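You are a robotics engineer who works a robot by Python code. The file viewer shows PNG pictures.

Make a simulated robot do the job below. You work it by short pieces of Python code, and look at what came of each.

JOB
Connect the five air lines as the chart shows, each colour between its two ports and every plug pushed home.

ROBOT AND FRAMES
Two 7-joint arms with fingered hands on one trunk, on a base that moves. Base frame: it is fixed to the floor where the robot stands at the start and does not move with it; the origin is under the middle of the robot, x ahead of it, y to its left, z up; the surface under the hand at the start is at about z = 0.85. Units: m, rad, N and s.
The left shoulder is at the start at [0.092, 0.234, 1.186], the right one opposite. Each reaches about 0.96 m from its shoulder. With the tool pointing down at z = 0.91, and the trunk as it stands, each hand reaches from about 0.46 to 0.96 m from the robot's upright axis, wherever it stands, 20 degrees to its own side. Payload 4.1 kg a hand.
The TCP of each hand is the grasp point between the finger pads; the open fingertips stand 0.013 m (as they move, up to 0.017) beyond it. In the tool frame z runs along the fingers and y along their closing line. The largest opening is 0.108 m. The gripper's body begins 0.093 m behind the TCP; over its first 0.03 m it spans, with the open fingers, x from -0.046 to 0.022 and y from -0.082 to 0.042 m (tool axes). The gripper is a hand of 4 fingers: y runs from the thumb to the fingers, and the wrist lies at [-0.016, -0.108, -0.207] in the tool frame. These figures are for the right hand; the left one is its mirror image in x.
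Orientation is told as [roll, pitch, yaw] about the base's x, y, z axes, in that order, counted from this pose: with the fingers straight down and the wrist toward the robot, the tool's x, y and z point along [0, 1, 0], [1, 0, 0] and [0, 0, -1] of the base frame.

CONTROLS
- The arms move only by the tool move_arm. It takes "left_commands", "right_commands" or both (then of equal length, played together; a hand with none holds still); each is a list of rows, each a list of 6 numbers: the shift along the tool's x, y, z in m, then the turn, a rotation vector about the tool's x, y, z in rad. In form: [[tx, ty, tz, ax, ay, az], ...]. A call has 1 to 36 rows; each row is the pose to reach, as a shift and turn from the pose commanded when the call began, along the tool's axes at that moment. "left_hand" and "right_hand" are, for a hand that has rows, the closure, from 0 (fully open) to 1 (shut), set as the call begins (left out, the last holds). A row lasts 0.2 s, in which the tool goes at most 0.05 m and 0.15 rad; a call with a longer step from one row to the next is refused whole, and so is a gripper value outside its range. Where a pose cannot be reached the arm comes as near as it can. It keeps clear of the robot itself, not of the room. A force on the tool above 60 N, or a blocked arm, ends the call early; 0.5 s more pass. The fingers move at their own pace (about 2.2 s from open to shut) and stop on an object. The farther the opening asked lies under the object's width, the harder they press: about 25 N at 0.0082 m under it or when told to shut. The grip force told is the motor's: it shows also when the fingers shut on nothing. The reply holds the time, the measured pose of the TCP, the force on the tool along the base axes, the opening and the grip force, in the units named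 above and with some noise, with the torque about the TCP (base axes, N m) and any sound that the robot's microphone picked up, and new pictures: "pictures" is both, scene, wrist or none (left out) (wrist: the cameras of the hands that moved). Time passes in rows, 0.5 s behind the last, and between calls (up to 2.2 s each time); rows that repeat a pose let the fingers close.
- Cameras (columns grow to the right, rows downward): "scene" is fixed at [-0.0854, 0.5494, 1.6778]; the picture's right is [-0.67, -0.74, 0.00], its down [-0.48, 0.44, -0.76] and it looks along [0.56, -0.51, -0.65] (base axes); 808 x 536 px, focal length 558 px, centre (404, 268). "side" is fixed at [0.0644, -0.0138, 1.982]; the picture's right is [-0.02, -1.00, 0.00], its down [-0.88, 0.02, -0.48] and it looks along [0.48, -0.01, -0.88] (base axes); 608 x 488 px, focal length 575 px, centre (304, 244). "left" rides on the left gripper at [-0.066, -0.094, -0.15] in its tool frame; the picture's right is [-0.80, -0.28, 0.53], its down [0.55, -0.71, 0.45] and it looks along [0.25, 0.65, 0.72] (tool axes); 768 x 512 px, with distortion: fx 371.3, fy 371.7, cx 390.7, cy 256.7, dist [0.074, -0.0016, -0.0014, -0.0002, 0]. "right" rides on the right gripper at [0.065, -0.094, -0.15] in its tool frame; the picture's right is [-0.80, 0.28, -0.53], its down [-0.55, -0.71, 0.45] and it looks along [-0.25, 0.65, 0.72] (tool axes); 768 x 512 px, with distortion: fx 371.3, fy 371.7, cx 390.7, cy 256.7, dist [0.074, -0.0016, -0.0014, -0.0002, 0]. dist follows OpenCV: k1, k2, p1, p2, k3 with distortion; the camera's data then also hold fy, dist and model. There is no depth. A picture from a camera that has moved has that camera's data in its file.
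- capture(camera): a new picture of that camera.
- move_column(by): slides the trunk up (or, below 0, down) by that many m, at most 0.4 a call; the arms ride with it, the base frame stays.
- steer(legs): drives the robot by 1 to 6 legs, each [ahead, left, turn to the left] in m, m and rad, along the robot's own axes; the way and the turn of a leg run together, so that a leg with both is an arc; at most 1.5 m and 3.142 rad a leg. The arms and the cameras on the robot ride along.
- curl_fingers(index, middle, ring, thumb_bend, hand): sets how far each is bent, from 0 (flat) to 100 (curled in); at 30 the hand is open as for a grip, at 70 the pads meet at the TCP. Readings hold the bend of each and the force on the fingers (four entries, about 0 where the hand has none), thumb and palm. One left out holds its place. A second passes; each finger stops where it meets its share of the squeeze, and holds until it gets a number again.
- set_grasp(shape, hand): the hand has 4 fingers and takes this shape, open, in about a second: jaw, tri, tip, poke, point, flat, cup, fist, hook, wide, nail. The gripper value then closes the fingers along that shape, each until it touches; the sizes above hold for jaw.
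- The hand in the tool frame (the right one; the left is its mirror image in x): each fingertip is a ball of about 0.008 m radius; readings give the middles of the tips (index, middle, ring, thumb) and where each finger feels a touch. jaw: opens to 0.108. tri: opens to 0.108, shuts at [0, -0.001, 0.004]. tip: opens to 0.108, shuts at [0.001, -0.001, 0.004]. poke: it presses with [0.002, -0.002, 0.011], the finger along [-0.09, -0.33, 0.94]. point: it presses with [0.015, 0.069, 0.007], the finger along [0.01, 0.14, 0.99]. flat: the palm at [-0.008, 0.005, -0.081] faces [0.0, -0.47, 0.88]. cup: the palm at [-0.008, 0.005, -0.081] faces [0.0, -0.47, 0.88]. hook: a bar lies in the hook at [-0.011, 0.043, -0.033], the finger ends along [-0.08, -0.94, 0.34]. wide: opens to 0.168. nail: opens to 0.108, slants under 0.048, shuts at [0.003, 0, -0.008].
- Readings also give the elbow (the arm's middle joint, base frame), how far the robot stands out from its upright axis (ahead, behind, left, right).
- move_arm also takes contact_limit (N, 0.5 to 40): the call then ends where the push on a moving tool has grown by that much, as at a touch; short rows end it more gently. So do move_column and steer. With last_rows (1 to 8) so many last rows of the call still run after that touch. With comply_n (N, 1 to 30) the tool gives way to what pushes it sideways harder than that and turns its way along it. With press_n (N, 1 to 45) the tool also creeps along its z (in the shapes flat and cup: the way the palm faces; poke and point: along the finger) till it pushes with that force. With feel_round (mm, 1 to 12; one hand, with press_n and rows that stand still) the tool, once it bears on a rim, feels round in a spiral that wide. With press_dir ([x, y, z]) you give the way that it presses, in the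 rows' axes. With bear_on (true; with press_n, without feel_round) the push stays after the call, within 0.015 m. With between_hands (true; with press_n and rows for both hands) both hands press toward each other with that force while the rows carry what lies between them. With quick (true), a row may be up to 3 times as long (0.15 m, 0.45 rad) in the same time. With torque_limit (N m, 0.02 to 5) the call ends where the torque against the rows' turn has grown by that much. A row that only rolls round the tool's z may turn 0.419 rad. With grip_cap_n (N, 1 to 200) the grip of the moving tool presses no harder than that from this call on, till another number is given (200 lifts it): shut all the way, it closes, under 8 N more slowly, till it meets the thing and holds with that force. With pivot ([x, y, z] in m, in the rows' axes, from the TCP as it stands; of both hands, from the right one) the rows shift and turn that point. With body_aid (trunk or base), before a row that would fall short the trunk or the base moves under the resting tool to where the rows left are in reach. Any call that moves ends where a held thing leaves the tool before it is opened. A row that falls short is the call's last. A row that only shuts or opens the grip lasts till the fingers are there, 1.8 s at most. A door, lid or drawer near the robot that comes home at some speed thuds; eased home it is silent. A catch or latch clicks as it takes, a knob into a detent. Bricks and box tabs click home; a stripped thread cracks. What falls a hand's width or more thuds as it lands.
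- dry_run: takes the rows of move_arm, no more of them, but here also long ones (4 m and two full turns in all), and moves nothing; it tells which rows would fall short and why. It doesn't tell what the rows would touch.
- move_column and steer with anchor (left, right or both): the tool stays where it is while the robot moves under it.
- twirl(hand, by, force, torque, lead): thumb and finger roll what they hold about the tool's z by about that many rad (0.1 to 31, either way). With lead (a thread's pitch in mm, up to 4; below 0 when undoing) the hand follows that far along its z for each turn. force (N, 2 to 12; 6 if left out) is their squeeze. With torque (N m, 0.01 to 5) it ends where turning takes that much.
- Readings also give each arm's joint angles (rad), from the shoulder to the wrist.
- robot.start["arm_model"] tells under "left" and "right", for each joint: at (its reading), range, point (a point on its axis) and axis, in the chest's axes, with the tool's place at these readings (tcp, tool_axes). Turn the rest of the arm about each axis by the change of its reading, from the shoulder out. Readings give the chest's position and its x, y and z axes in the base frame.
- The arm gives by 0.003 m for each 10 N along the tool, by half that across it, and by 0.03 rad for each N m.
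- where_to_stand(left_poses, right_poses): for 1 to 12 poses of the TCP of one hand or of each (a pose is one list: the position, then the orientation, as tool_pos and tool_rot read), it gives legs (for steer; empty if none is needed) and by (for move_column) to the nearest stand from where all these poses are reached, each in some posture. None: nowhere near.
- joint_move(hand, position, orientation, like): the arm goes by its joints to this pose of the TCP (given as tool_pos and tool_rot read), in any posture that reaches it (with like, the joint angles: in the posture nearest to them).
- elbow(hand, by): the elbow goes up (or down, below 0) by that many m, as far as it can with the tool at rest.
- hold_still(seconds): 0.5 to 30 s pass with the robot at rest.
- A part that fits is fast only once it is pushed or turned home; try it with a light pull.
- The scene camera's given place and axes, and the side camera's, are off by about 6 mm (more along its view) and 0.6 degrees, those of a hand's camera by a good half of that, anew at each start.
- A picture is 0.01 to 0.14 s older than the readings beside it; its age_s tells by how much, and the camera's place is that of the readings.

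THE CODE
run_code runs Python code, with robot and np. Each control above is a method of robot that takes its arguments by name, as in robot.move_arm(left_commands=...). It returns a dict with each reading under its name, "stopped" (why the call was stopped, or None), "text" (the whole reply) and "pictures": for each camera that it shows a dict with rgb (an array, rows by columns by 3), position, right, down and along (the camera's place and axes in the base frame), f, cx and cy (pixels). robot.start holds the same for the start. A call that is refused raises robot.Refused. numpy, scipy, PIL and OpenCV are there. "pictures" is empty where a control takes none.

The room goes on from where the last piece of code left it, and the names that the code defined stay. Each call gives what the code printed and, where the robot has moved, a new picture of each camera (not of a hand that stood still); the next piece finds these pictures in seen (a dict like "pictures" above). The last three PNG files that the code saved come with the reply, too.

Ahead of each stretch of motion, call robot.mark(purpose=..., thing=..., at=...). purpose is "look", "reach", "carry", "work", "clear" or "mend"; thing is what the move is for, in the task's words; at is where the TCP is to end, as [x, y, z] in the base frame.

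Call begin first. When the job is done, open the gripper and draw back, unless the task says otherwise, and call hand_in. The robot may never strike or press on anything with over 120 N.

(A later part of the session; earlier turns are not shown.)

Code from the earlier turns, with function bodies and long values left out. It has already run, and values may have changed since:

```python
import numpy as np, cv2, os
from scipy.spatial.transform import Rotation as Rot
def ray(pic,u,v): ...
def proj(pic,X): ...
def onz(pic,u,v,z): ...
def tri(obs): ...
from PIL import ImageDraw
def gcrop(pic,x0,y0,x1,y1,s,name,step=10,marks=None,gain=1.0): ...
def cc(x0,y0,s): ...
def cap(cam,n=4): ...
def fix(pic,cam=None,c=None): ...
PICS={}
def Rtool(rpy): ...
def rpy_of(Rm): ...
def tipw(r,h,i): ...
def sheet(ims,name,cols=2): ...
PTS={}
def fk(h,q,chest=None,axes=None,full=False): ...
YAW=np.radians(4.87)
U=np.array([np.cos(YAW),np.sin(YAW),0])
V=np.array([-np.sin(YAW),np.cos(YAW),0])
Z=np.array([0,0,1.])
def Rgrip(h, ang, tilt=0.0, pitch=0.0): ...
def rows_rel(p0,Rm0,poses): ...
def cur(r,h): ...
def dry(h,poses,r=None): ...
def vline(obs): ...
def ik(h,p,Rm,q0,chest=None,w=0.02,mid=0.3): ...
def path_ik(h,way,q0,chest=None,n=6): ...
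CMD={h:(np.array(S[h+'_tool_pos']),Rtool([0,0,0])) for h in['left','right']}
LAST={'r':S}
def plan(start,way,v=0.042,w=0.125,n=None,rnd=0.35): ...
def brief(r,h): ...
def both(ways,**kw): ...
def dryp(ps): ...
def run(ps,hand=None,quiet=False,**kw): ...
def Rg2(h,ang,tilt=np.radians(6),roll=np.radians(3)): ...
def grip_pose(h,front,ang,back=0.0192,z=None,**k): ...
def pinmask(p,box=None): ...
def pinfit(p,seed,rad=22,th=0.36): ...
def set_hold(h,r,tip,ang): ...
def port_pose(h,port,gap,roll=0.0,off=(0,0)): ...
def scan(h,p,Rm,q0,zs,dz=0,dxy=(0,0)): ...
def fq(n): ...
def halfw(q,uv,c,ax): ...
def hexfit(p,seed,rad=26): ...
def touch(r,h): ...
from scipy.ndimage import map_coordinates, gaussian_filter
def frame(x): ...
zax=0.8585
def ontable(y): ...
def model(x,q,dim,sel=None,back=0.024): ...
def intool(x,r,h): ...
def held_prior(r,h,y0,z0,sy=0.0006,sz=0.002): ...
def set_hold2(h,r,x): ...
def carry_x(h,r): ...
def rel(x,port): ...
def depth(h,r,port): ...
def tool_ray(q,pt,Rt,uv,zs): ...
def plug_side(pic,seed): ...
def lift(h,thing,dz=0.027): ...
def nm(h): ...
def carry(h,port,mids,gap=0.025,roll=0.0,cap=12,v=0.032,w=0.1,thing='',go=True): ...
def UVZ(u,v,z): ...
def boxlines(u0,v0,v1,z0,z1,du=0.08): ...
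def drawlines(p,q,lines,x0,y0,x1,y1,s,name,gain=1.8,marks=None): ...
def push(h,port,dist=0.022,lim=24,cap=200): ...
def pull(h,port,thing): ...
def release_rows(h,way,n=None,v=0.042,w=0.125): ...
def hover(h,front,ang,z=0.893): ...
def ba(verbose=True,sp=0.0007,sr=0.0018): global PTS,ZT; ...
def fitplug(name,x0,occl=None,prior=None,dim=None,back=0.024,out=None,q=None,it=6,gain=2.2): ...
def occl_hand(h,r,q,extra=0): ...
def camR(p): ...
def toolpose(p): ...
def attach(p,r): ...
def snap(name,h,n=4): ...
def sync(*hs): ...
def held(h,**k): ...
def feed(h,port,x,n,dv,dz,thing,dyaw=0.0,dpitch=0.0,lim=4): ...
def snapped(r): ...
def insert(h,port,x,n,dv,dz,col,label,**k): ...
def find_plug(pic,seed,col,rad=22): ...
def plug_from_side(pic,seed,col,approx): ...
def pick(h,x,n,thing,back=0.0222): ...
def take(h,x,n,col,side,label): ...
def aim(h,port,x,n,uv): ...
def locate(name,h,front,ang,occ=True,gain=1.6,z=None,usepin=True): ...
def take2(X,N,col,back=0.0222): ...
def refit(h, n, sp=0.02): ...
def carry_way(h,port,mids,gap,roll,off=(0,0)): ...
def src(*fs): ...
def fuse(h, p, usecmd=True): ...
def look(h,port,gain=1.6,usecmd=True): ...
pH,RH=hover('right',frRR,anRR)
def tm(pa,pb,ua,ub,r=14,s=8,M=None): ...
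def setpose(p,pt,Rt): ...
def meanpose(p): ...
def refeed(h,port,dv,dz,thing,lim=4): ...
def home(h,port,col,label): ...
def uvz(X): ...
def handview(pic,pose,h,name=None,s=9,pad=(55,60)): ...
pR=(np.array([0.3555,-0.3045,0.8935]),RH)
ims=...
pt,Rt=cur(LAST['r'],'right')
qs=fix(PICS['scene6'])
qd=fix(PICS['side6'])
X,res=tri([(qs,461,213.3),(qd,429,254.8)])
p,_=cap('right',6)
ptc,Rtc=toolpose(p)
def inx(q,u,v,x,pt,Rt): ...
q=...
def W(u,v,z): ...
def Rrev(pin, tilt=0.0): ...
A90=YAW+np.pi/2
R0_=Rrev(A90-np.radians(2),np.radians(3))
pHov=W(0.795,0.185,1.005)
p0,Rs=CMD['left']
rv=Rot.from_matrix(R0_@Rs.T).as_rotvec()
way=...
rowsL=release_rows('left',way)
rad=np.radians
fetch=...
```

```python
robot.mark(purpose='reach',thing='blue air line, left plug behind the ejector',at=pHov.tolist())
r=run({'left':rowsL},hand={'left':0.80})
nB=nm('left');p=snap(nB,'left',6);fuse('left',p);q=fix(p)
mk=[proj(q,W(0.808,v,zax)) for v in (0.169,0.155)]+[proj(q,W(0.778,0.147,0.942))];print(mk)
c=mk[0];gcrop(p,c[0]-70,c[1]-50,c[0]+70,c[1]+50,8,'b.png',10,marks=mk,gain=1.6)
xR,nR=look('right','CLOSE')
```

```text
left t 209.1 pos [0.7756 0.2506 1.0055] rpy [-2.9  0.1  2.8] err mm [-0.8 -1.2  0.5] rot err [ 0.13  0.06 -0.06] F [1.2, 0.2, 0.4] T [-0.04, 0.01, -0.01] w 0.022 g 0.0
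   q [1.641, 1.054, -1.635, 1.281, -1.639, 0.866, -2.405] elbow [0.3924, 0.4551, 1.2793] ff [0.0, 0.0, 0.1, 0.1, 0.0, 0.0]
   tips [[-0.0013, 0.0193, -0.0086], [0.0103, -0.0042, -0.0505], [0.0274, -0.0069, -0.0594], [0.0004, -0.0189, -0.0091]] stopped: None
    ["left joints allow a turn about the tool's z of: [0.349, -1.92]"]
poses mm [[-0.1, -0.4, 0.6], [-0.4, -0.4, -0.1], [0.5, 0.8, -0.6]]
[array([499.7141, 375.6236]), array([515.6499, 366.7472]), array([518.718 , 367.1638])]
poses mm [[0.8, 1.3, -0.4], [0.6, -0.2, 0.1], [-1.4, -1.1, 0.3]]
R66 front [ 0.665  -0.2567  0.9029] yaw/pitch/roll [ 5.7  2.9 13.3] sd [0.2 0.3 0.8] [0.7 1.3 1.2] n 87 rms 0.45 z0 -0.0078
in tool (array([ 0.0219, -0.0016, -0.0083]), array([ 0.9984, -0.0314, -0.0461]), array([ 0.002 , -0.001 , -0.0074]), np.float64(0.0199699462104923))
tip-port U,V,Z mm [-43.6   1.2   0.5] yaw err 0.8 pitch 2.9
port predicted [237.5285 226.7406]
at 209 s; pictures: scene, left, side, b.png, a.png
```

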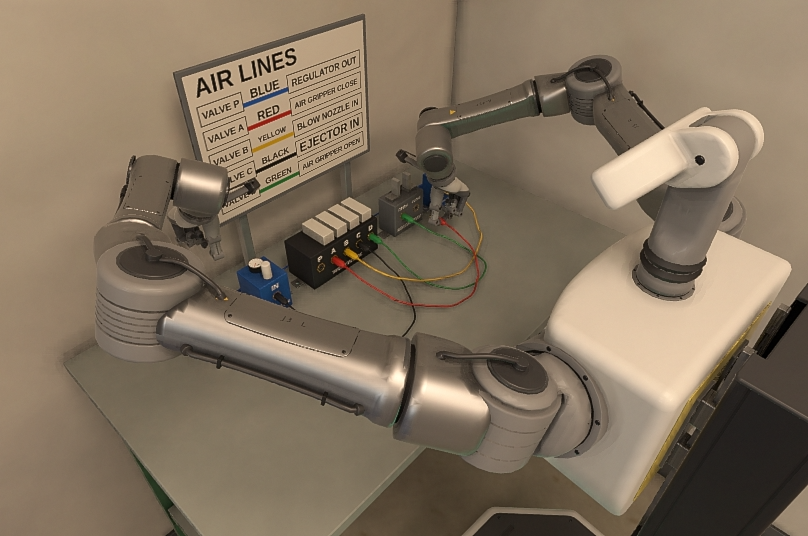

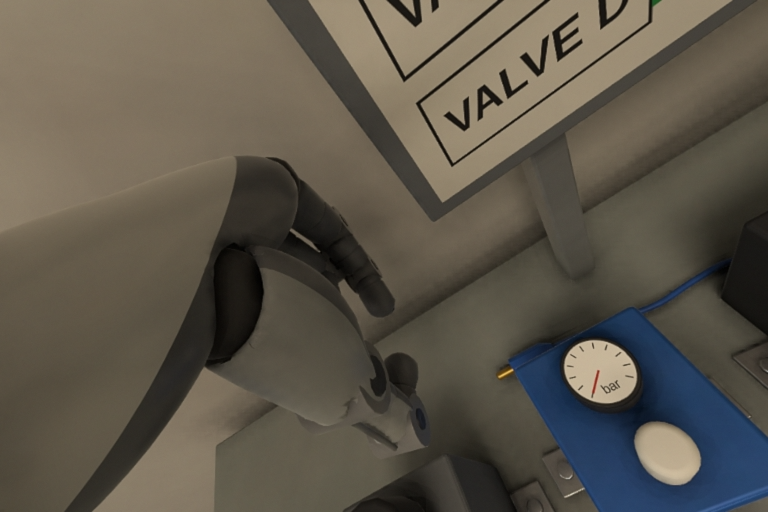

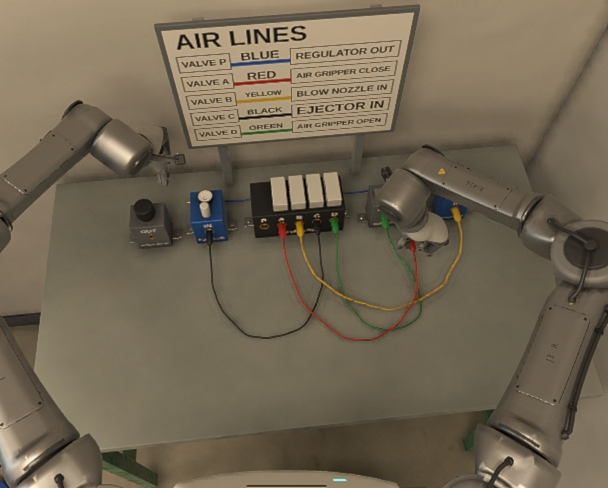

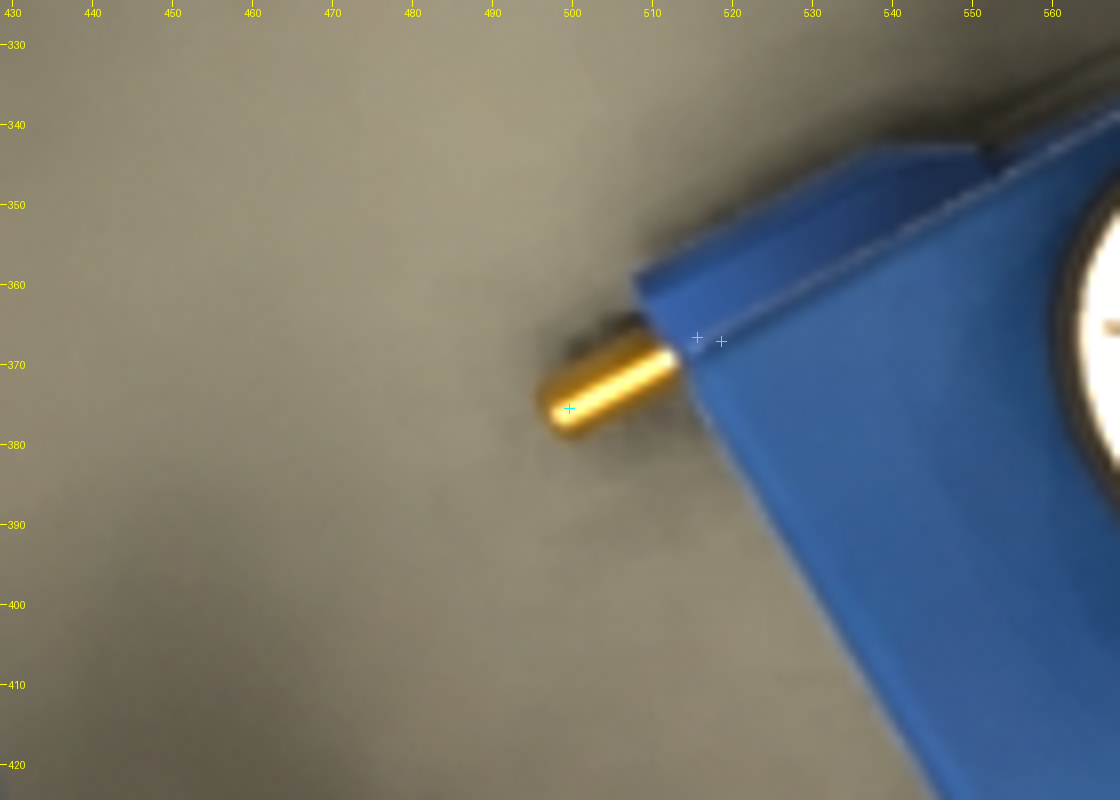

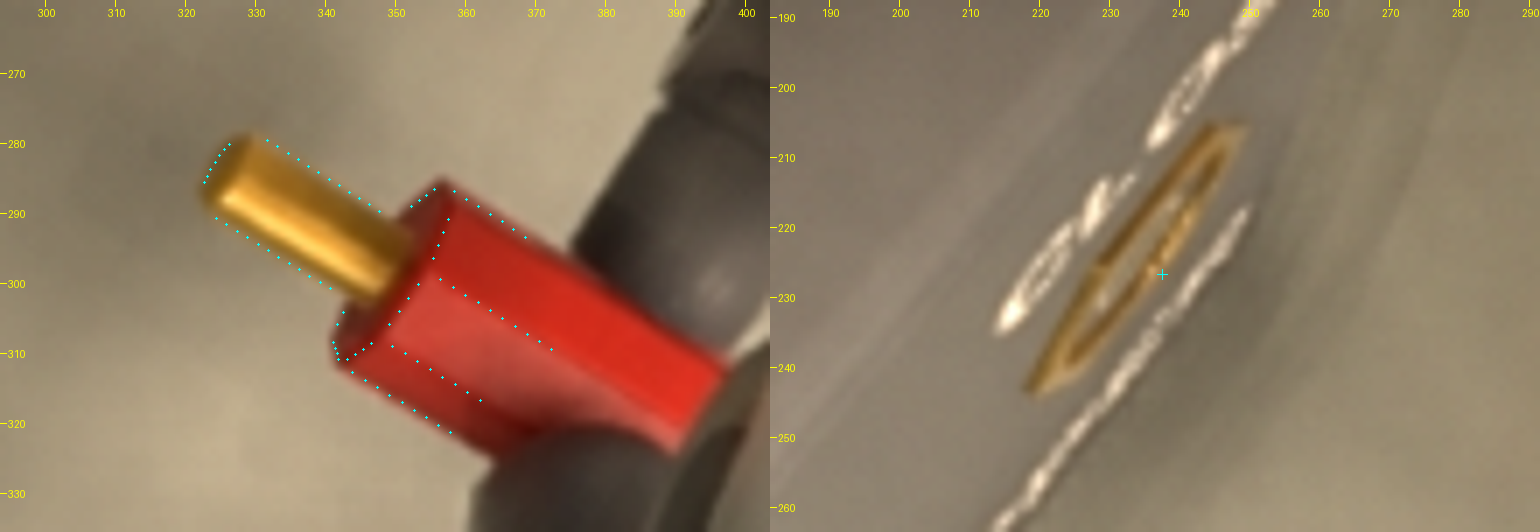

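```python
h='right';dv,dz=aim(h,'CLOSE',xR,nR,(234.9,224.3))
r,o=feed(h,'CLOSE',xR,nR,dv+0.0002,dz+0.0006,'red air line plug into AIR GRIPPER CLOSE',dyaw=np.radians(-0.5),dpitch=np.radians(-1.0))
n1=nm(h);p=snap(n1,h);o2=depth(h,p['r'],'CLOSE')
gcrop(p,300,240,460,370,7,'a.png',20,gain=1.9)
if (o[0]+o2[0])/2>4.6: home(h,'CLOSE','red','AIR GRIPPER CLOSE')
```

```text
port seen-model U,V mm 1.4 -0.3  move V,Z mm -1.5 -0.5
hold tip [ 0.0359 -0.002  -0.0089] ax [ 0.9984 -0.0314 -0.0461]
right t 212.7 pos [ 0.6896 -0.2544  0.8952] rpy [ -1.3  13.1 -86.2] err mm [0. 0. 0.] rot err [0.05 0.16 0.01] F [0.1, -0.4, -0.3] T [-0.01, -0.03, 0.0] w 0.0079 g 12.2
   q [1.567, 0.86, -1.7, 1.236, -1.632, 1.508, -0.96] elbow [0.434, -0.4, 1.2375] ff [11.2, 0.1, 0.0, 0.0, 11.0, 0.0]
   tips [[0.0026, 0.0125, -0.0072], [-0.0092, -0.0022, -0.0626], [-0.0265, -0.0041, -0.0705], [0.0022, -0.0117, -0.0089]] stopped: stopped in row 16 (right hand): the force on the tool changed by as much as was asked; the commanded pose now lies on the row's line, as far along as the tool got
    ["right joints allow a turn about the tool's z of: [1.396, -1.745]", "stopped in row 16 (right hand): the force on the tool changed by as much as was asked; the commanded pose now lies on the row's line, as far along as the tool got"]
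   tip-port U,V,Z mm [3.3 0.6 0.5] F(U,V,Z) [ 0.1 -0.4 -0.3] touch [[0.0025, 0.0073, -0.008], None, None, [0.002, -0.0057, -0.0081]]
   tip-port U,V,Z mm [2.6 0.9 2.1] F(U,V,Z) [ 0.1 -0.4 -0.3] touch [[0.0025, 0.0073, -0.008], None, None, [0.002, -0.0057, -0.0081]]
at 213 s; pictures: scene, right, side, a.png
```

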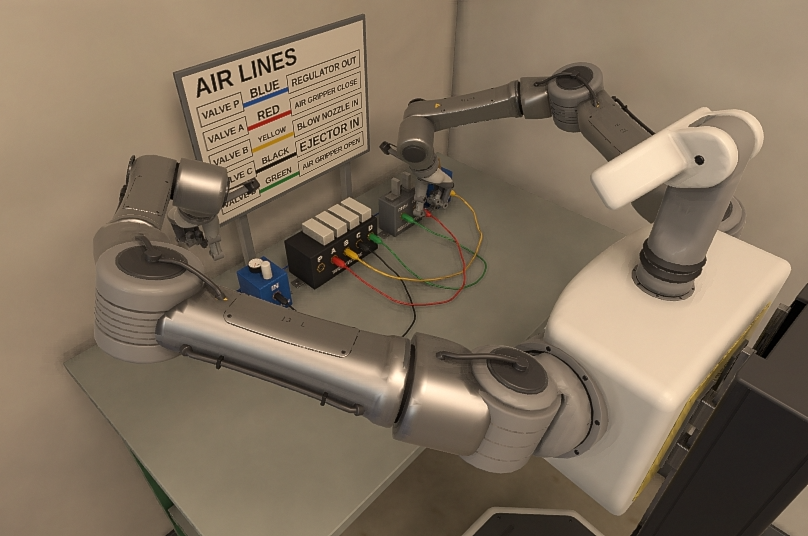

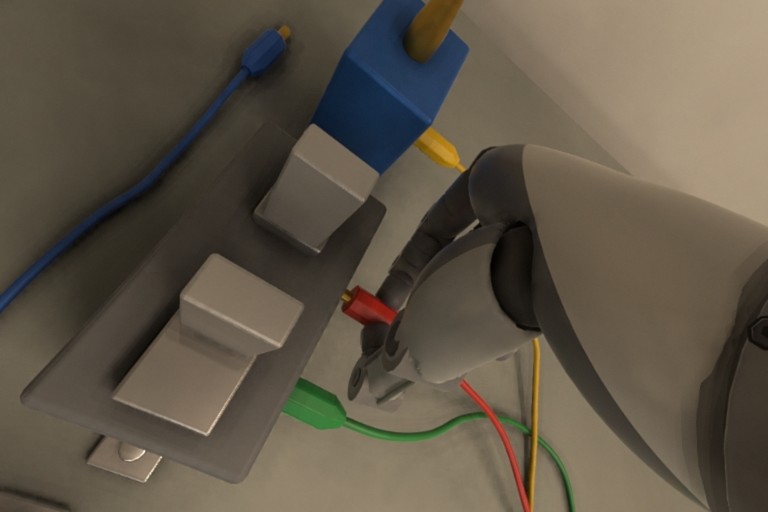

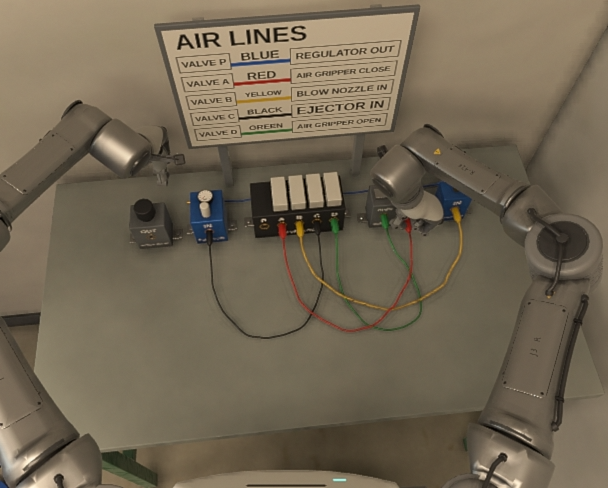

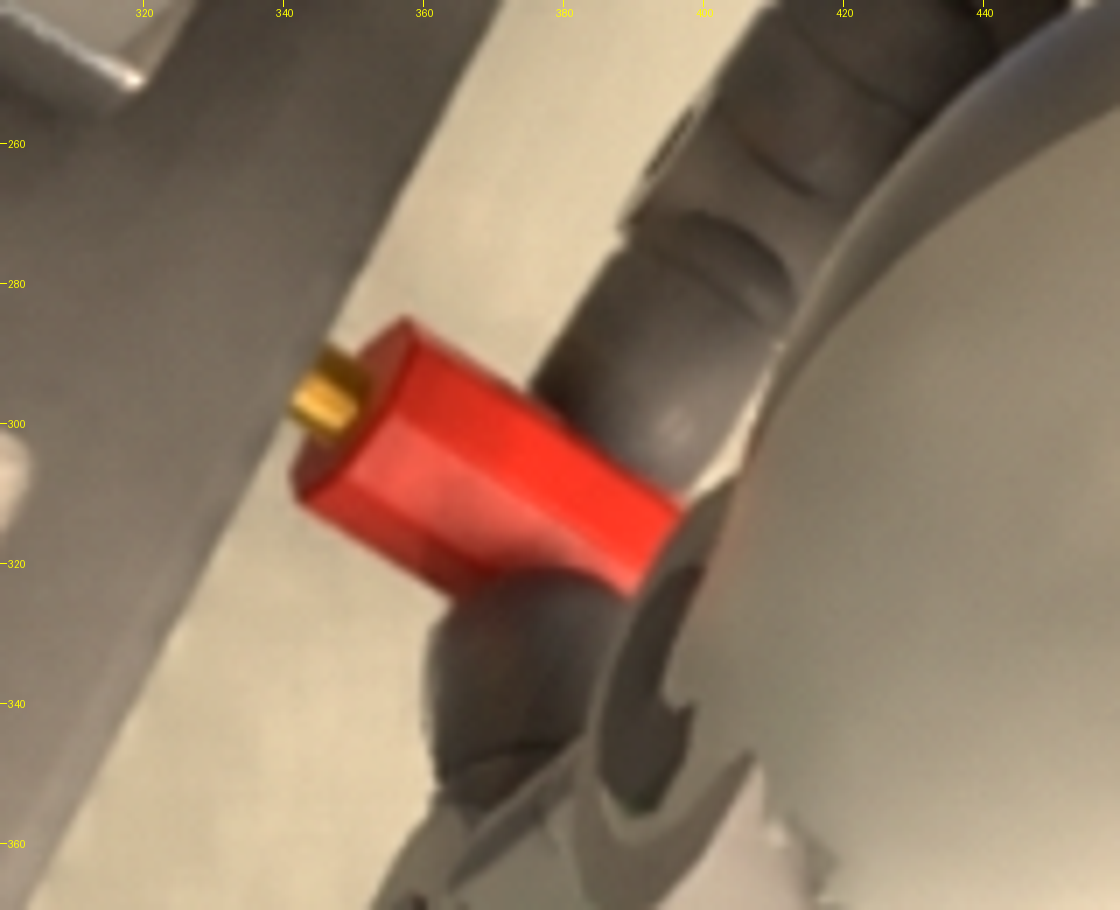

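```python
def plugline(p,q,col,X0,s0,s1,half=0.011):
    # sideways offset (mm along V, at the port's height) of a plug's outline from the line through X0 along -U
    A=p['rgb'].astype(float);R_,G_,B_=A[...,0],A[...,1],A[...,2]
    f={'green':(G_-R_)/(G_+R_+20),'red':(R_-G_)/(G_+R_+20),'yellow':((R_+G_)/2-B_)/(R_+G_+B_+20),'blue':(B_-R_)/(B_+R_+20)}[col];out=[]
    vs=np.arange(-half,half,0.0001)
    for s in np.arange(s0,s1,0.002):
        uv=proj(q,X0-U*s+vs[:,None]*V);pr=map_coordinates(f,uv.T[::-1],order=1);th=(np.median(pr[len(vs)//2-30:len(vs)//2+30])+min(pr[0],pr[-1]))/2
        i=np.nonzero(pr>th)[0];out.append((s*1e3,(vs[i[0]]+vs[i[-1]])/2*1e3,(vs[i[-1]]-vs[i[0]])*1e3))
    return np.array(out).round(1)
pb=PICS[n1];qb=setpose(pb,*meanpose(pb));p66=PICS[nR];q66=fix(p66)
print('green now\n',plugline(pb,qb,'green',PTS['OPEN'],0.012,0.025,0.013).T)
print('green before\n',plugline(p66,q66,'green',PTS['OPEN'],0.004,0.025,0.013).T)
print('red now\n',plugline(pb,qb,'red',PTS['CLOSE'],0.014,0.025,0.013).T)
print('red before\n',plugline(p66,q66,'red',PTS['CLOSE'],0.060,0.071,0.013).T)
```

```text
green now
 [[12.  14.  16.  18.  20.  22.  24. ]
 [-0.4 -0.4 -0.4 -0.5 -0.4 -0.4 -0.5]
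 [13.9 14.  13.9 13.9 14.  14.  13.7]]
green before
 [[ 4.   6.   8.  10.  12.  14.  16.  18.  20.  22.  24. ]
 [-0.6 -0.6 -0.6 -0.7 -0.6 -0.7 -0.7 -0.7 -0.7 -0.8 -0.8]
 [14.  14.  14.  14.1 14.  14.  14.  14.  14.  14.1 13.9]]
red now
 [[14.  16.  18.  20.  22.  24. ]
 [ 0.1  0.1  0.1  0.1 -0.  -0.4]
 [14.7 14.7 14.8 14.8 15.  15.9]]
red before
 [[60.  62.  64.  66.  68.  70. ]
 [ 1.   1.   1.   0.9  0.8  0.4]
 [14.4 14.4 14.4 14.5 14.8 15.5]]
at 213 s; pictures: none, as the robot has not moved
```

```python
h='right';r,o,n1=refeed(h,'CLOSE',-0.0006,-0.0016,'red air line plug into AIR GRIPPER CLOSE')
gcrop(PICS[n1],300,240,460,370,7,'a.png',20,gain=1.9)
if o[0]>4.8: home(h,'CLOSE','red','AIR GRIPPER CLOSE')
```

```text
right t 214.4 pos [ 0.6898 -0.2544  0.8927] rpy [ -1.3  13.1 -86.2] err mm [0. 0. 0.] rot err [-0.    0.05  0.06] F [-0.8, -1.0, -0.7] T [-0.01, 0.01, -0.03] w 0.0079 g 12.1
   q [1.564, 0.86, -1.7, 1.236, -1.634, 1.506, -0.96] elbow [0.4338, -0.4033, 1.2342] ff [11.1, 0.0, 0.0, 0.1, 10.8, 0.1]
   tips [[0.0026, 0.0125, -0.0072], [-0.0092, -0.0022, -0.0626], [-0.0265, -0.0041, -0.0705], [0.0022, -0.0117, -0.0089]] stopped: stopped in row 6 (right hand): the force on the tool changed by as much as was asked; the commanded pose now lies on the row's line, as far along as the tool got
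    ["right joints allow a turn about the tool's z of: [1.396, -1.571]", "stopped in row 6 (right hand): the force on the tool changed by as much as was asked; the commanded pose now lies on the row's line, as far along as the tool got"]
   tip-port U,V,Z mm [ 3.5  0.6 -2. ] F(U,V,Z) [-0.9 -0.9 -0.7] touch [[0.0018, 0.007, -0.0083], None, None, [0.0027, -0.0061, -0.0082]]
   tip-port U,V,Z mm [ 3.5 -0.6 -0.8] F(U,V,Z) [-0.9 -0.9 -0.7] touch [[0.0018, 0.007, -0.0083], None, None, [0.0027, -0.0061, -0.0082]]
at 214 s; pictures: scene, side, a.png
```

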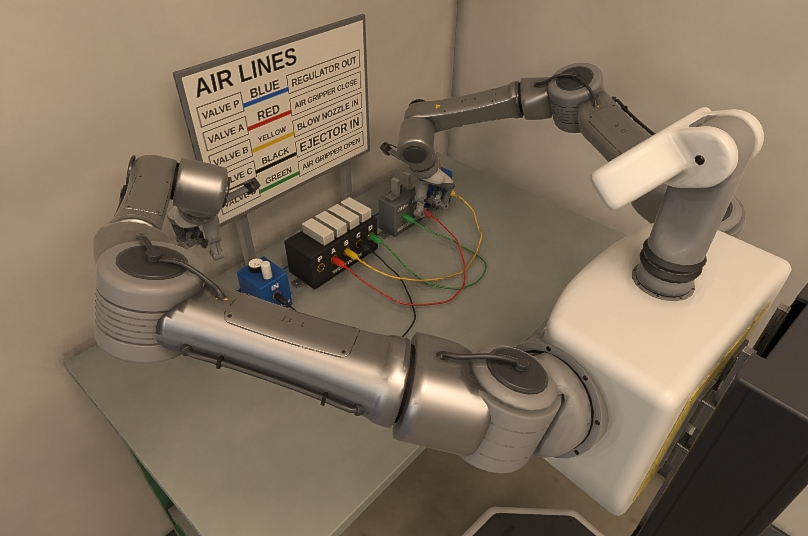

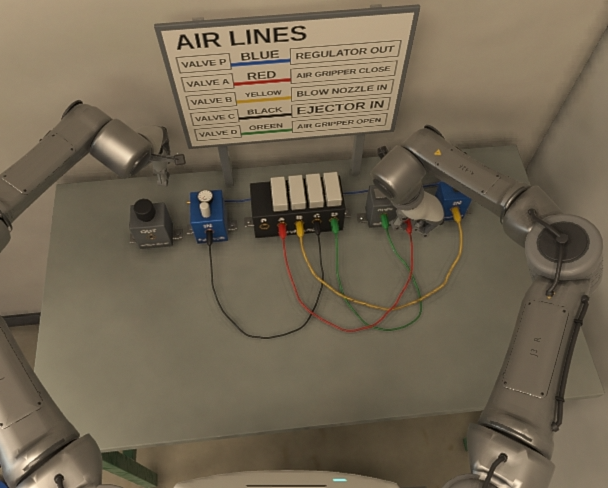

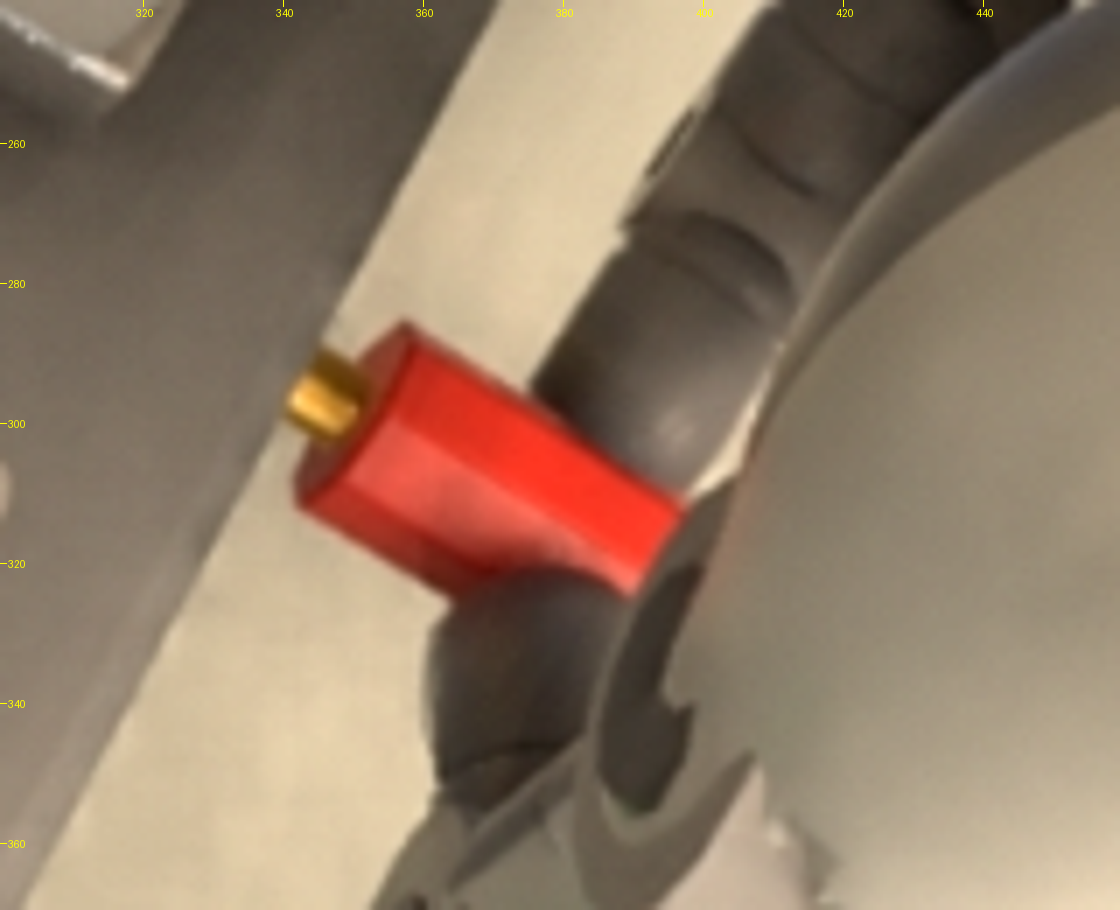

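```python
ims=[]
for k in [nR,'R67',n1]:
    p=PICS[k];q=setpose(p,*meanpose(p));pt,Rt=meanpose(p)
    mk=[proj(q,PTS['OPEN']-U*s+V*v) for s in (0,0.026) for v in (-0.0072,0.0064)]+[proj(q,PTS['OPEN']-U*0.034-V*0.0004)]
    c=mk[2];ims.append(gcrop(p,c[0]-(80 if k==nR else 45),c[1]-(50 if k==nR else 25),c[0]+(40 if k==nR else 35),c[1]+35,6 if k==nR else 9,None,10,marks=mk,gain=1.8))
sheet(ims,'a.png',2)
for k in PICS:
    if k[0]=='R' and k[1:].isdigit() and int(k[1:])>=26:
        p=PICS[k];pt,Rt=toolpose(p);print(k,uvz(pt).round(4),np.degrees(rpy_of(Rt)).round(1),p['r']['right_width'],p['r']['right_wrist_force'])
print(uvz(PTS['OPEN']),uvz(PTS['CLOSE']),uvz(PTS['NOZ']),uvz(PTS['D']))
```

```text
R26 [ 0.5052 -0.2765  1.0028] [ -0.1  -0.1 -76.3] 0.0252 [0.3, -1.1, 0.1]
R27 [ 0.4364 -0.1953  0.8924] [   0.1   -0.2 -175.5] 0.0252 [-0.3, 0.2, -0.5]
R28 [ 0.4368 -0.1984  0.8517] [  -0.1    0.1 -176.5] 0.01 [-1.1, -0.9, 2.5]
R29 [ 0.4358 -0.1997  0.8772] [  -0.1    0.  -176.4] 0.0089 [0.3, 0.4, -0.4]
R30 [ 0.6118 -0.2656  0.8966] [ -0.2   0.1 -85.5] 0.0088 [0.0, -0.5, -0.3]
R31 [ 0.6651 -0.265   0.8936] [ -0.    0.2 -85.6] 0.0086 [-1.5, -0.8, 0.6]
R32 [ 0.6798 -0.2645  0.8952] [ -0.1   0.1 -85.6] 0.0089 [-22.5, -0.9, 2.3]
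R33 [0.4376 0.1865 0.8939] [-0.1  0.   6.7] 0.0261 [0.0, -0.2, 0.6]
R34 [0.4405 0.1909 0.877 ] [ 0.2 -0.2  7.7] 0.0094 [0.0, -0.2, -0.2]
R35 [ 0.611  -0.1581  0.896 ] [ -0.8  13.1 -86.5] 0.0091 [0.4, 0.4, 0.5]
R36 [ 0.668  -0.1558  0.8941] [ -1.3  13.2 -86.6] 0.0097 [-1.1, 0.0, 0.8]
R37 [ 0.6811 -0.1556  0.8947] [ -1.2  13.1 -86.5] 0.0089 [-4.6, -0.5, 1.6]
R39 [ 0.3749 -0.4878  0.8924] [  -0.2   -0.1 -172.9] 0.0253 [0.4, 0.5, 0.6]
R41 [ 0.3768 -0.4867  0.8759] [   0.3    0.1 -175. ] 0.0088 [-0.1, 0.1, -0.3]
R42 [ 0.6114 -0.4245  0.8968] [  0.6   0.1 -85. ] 0.0074 [-0.3, 0.7, -0.4]
R43 [ 0.663  -0.4241  0.8929] [ -1.    0.2 -89.2] 0.0074 [-2.4, -0.8, 0.4]
R44 [ 0.6809 -0.4251  0.8948] [ -1.2   0.  -89.4] 0.0047 [-17.3, -1.5, 2.2]
R46 [ 0.6142 -0.4243  0.866 ] [ -0.3  -0.1 -91.7] 0.0041 [-1.0, 0.0, 0.4]
R47 [ 0.6139 -0.4244  0.8522] [ -0.3  -0.2 -91.6] 0.0255 [0.0, -0.7, -0.3]
R48 [ 0.6023 -0.4234  0.878 ] [ -0.1   0.1 -92. ] 0.0091 [0.2, 0.7, -0.6]
R49 [ 0.6221 -0.4256  0.8958] [ -1.6  -0.  -85.9] 0.0092 [0.5, 0.2, 0.7]
R50 [ 0.6698 -0.4249  0.8955] [ -1.6  -0.1 -85.7] 0.0092 [1.0, 0.5, -0.5]
R51 [ 0.6775 -0.4247  0.8967] [ -1.5  -0.2 -85.9] 0.0087 [6.8, 0.8, 0.4]
R52 [ 0.3281 -0.3329  0.8933] [   0.     0.3 -175.3] 0.0242 [0.6, 0.5, 0.0]
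R57 [ 0.3284 -0.3322  0.8924] [   0.1    0.2 -175.2] 0.0242 [-0.4, 0.5, 0.3]
R59 [ 0.3266 -0.3356  0.8765] [   0.1    0.3 -175.2] 0.0093 [-0.4, 0.5, -0.6]
R61 [ 0.6181 -0.313   0.8943] [ -0.   13.1 -85.5] 0.0087 [0.2, 0.4, 0.5]
R66 [ 0.6188 -0.3118  0.8945] [ -0.1  13.1 -85.5] 0.0085 [0.2, 0.5, -0.1]
R67 [ 0.6649 -0.3116  0.8968] [ -1.2  13.1 -86.3] 0.0079 [0.1, -0.4, -0.3]
R68 [ 0.6657 -0.3133  0.8939] [ -1.1  13.1 -86.2] 0.0079 [-0.8, -1.0, -0.7]
[ 0.6983 -0.2655  0.9031] [ 0.6983 -0.3132  0.9031] [ 0.6994 -0.424   0.9029] [ 0.6985 -0.1559  0.9031]
at 214 s; pictures: a.png
```

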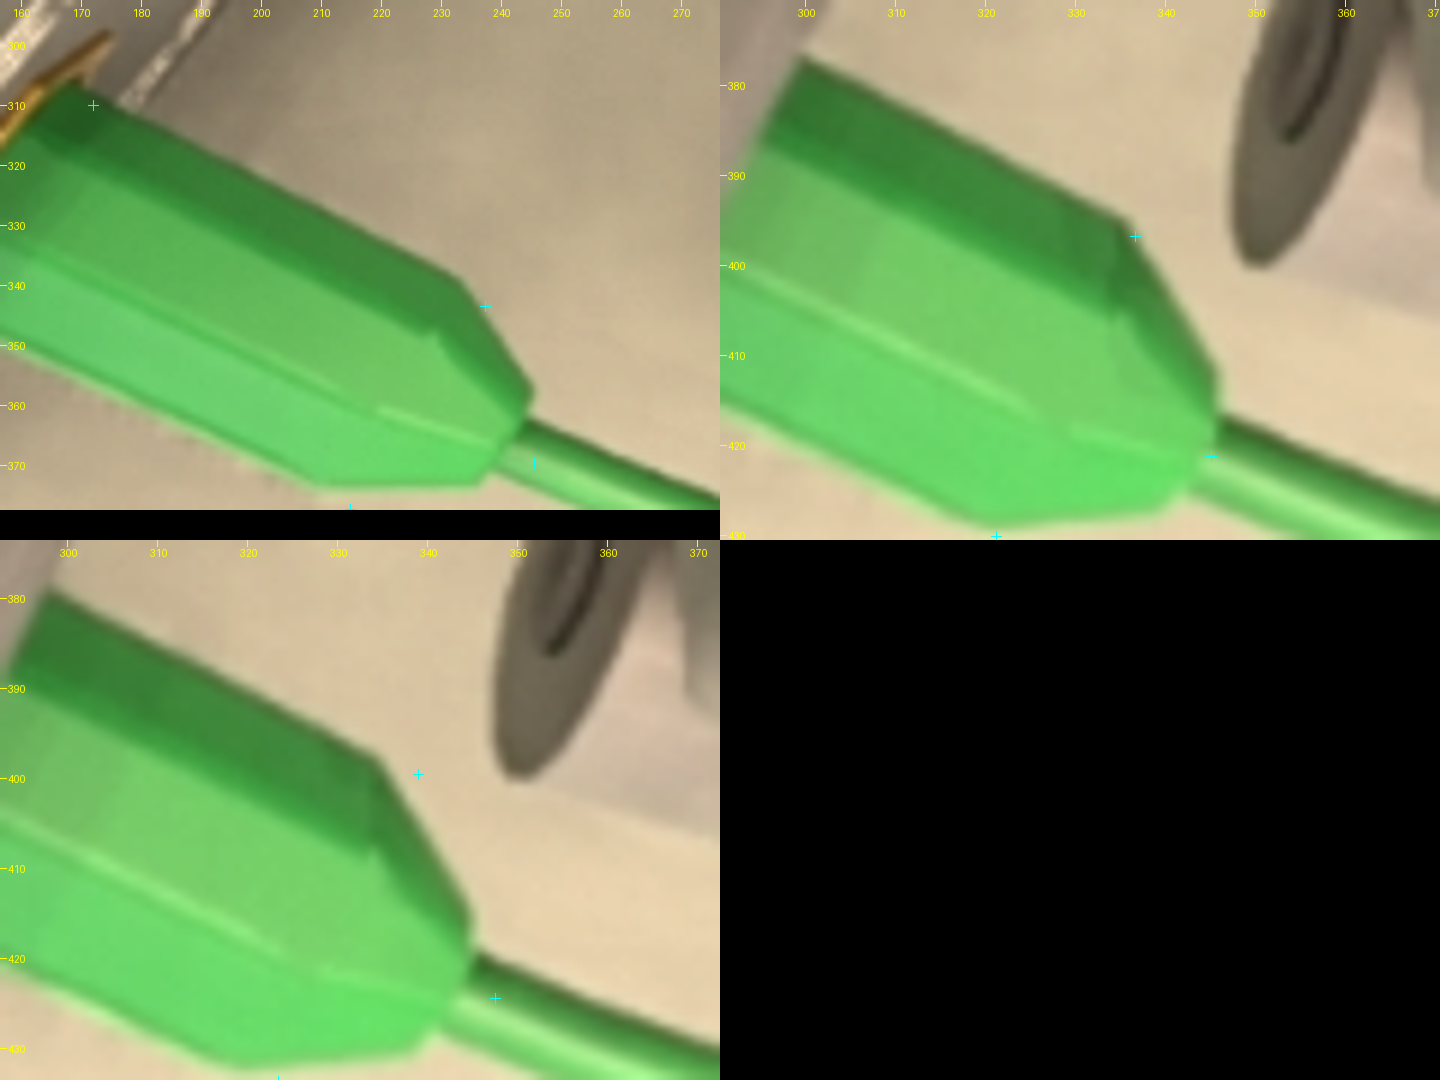

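```python
h='right'
pb=PICS[n1];qb=setpose(pb,*meanpose(pb))
print('green',plugline(pb,qb,'green',PTS['OPEN'],0.012,0.025,0.013).T[1],'red',plugline(pb,qb,'red',PTS['CLOSE'],0.014,0.023,0.013).T[1])
sync(h);p0,Rs=CMD[h]
robot.mark(purpose='work',thing='push the red plug home in AIR GRIPPER CLOSE',at=(p0+U*0.012).tolist())
pc=p0+Z*0.0005-V*0.0001
r=run({h:[(pc,Rs)]*3},hand={h:1.0},grip_cap_n=200,press_n=20,feel_round=2,press_dir=(Rs.T@U).tolist());depth(h,r,'CLOSE')
print([l for l in r['text'].split('\n') if ':' not in l or 'heard' in l or 'feel' in l])
n2=nm(h);p=snap(n2,h);gcrop(p,300,240,460,370,7,'a.png',20,gain=1.9)
```

```text
green [ 0.2  0.1  0.1  0.1  0.1  0.1 -0. ] red [ 0.5  0.4  0.4  0.3 -0.1]
right t 221.6 pos [ 0.7034 -0.2532  0.8959] rpy [  2.8  13.  -85.1] err mm [0. 0. 0.] rot err [0. 0. 0.] F [-7.6, -0.3, 1.7] T [-0.04, -0.07, -0.07] w 0.0092 g 25.0
   q [1.566, 0.859, -1.693, 1.237, -1.672, 1.463, -0.932] elbow [0.4328, -0.4037, 1.2369] ff [22.9, 0.0, 0.0, 0.0, 23.3, 0.1]
   tips [[0.0026, 0.0125, -0.0072], [-0.0092, -0.0022, -0.0626], [-0.0265, -0.0041, -0.0705], [0.0021, -0.0106, -0.0091]] stopped: stopped in row 3 (right hand): it sank and bears again, or is held from two sides; the commanded pose is now the measured one
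    ["right joints allow a turn about the tool's z of: [1.396, -1.571]", 'the right tool went since the first touch: [0.0144, 0.0026, 0.0021]', 'heard: snap', 'stopped in row 3 (right hand): it sank and bears again, or is held from two sides; the commanded pose is now the measured one']
   tip-port U,V,Z mm [16.5  0.8  3.6] F(U,V,Z) [-5.9  0.2  0.3] touch [[0.0038, 0.0082, -0.0076], None, None, [0.0019, -0.0062, -0.0092]]
['heard: snap']
at 222 s; pictures: scene, right, side, a.png
```

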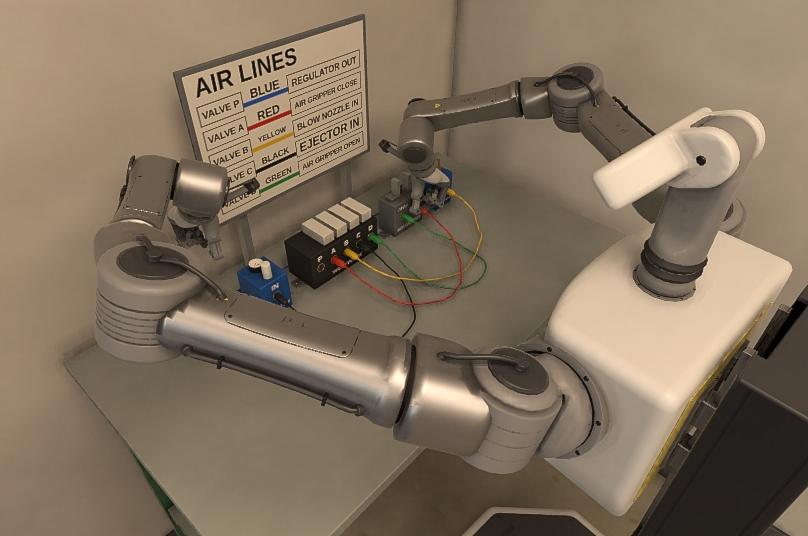

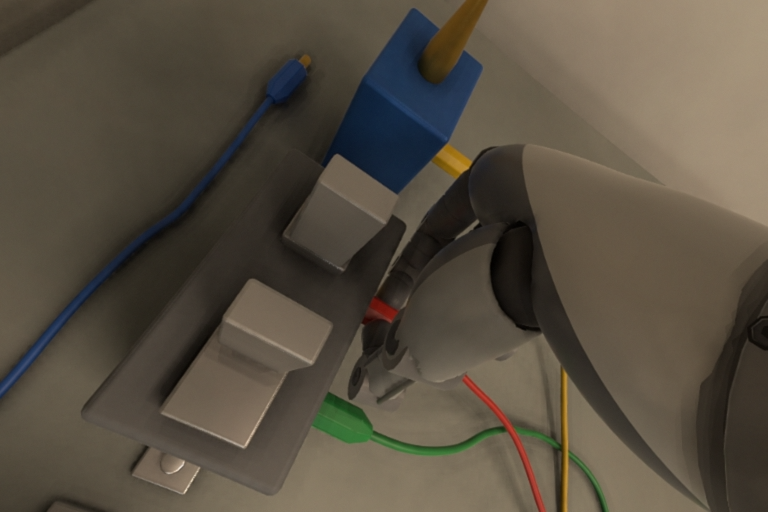

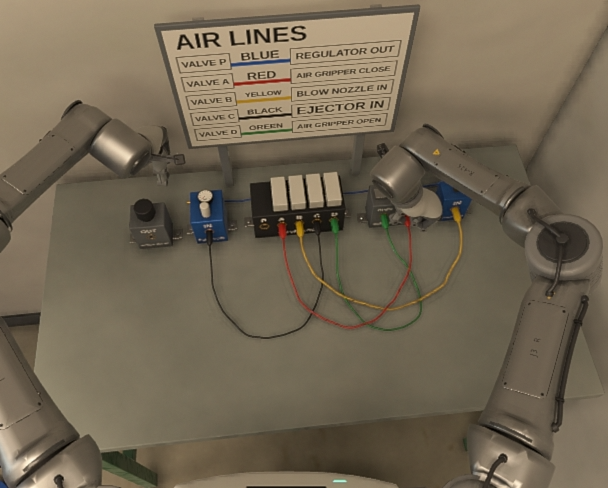

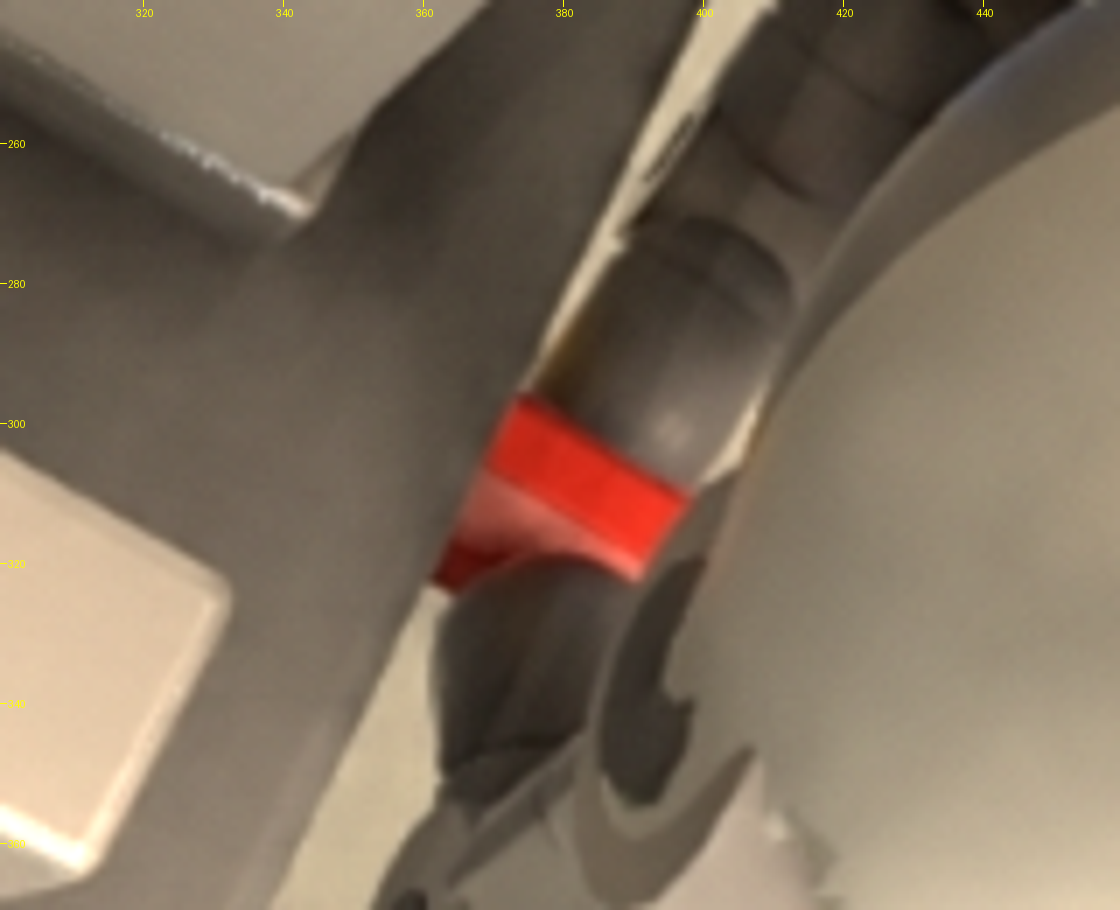

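```python
h='right';r=pull(h,'CLOSE','the red plug in AIR GRIPPER CLOSE')
if np.array(r['right_wrist_force'])@U>2:
    pr_=np.array([0.52,-0.36,1.03]);Rr_=Rgrip('right',np.radians(15))
    p0,Rs=CMD[h];rv=Rot.from_matrix(Rr_@Rs.T).as_rotvec()
    rowsR=release_rows(h,[(np.array([0.65,-0.275,0.97]),Rot.from_rotvec(rv*0.25).as_matrix()@Rs),(pr_,Rr_)]);print(dryp({h:rowsR}))
    robot.mark(purpose='clear',thing='red plug in AIR GRIPPER CLOSE',at=pr_.tolist())
    r=run({h:rowsR},hand={h:0.77})
    s,_=cap('scene',8);gcrop(s,300,165,480,290,8,'a.png',20,gain=1.6)
```

```text
tip-port U,V,Z mm [15.   0.4  3.5] F(U,V,Z) [ 7.3  1.3 -1.2] touch [[0.0038, 0.0079, -0.0083], None, None, [0.0022, -0.0061, -0.0093]]
None []
every row is in reach
right fingertips at the last pose, as now bent (base frame): [[0.527, -0.372, 1.037], [0.512, -0.362, 1.092], [0.493, -0.364, 1.1], [0.52, -0.35, 1.038]]
right t 225.8 pos [ 0.5215 -0.3602  1.0279] rpy [  0.1   0.2 -74.9] err mm [ 1.5 -0.2 -2.1] rot err [ 0.25 -0.05  0.06] F [0.5, 0.8, -0.1] T [-0.04, 0.02, -0.01] w 0.0248 g 0.0
   q [1.834, 1.374, -1.747, 2.004, -1.765, 1.723, -0.911] elbow [0.2956, -0.5207, 1.339] ff [0.0, 0.0, 0.0, 0.0, 0.0, 0.0]
   tips [[0.001, 0.0202, -0.0069], [-0.0091, -0.0028, -0.0508], [-0.0268, -0.0072, -0.0593], [-0.0001, -0.0207, -0.0092]] stopped: None
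    ["right joints allow a turn about the tool's z of: [4.363, -1.571]"]
at 226 s; pictures: scene, right, side, a.png
```

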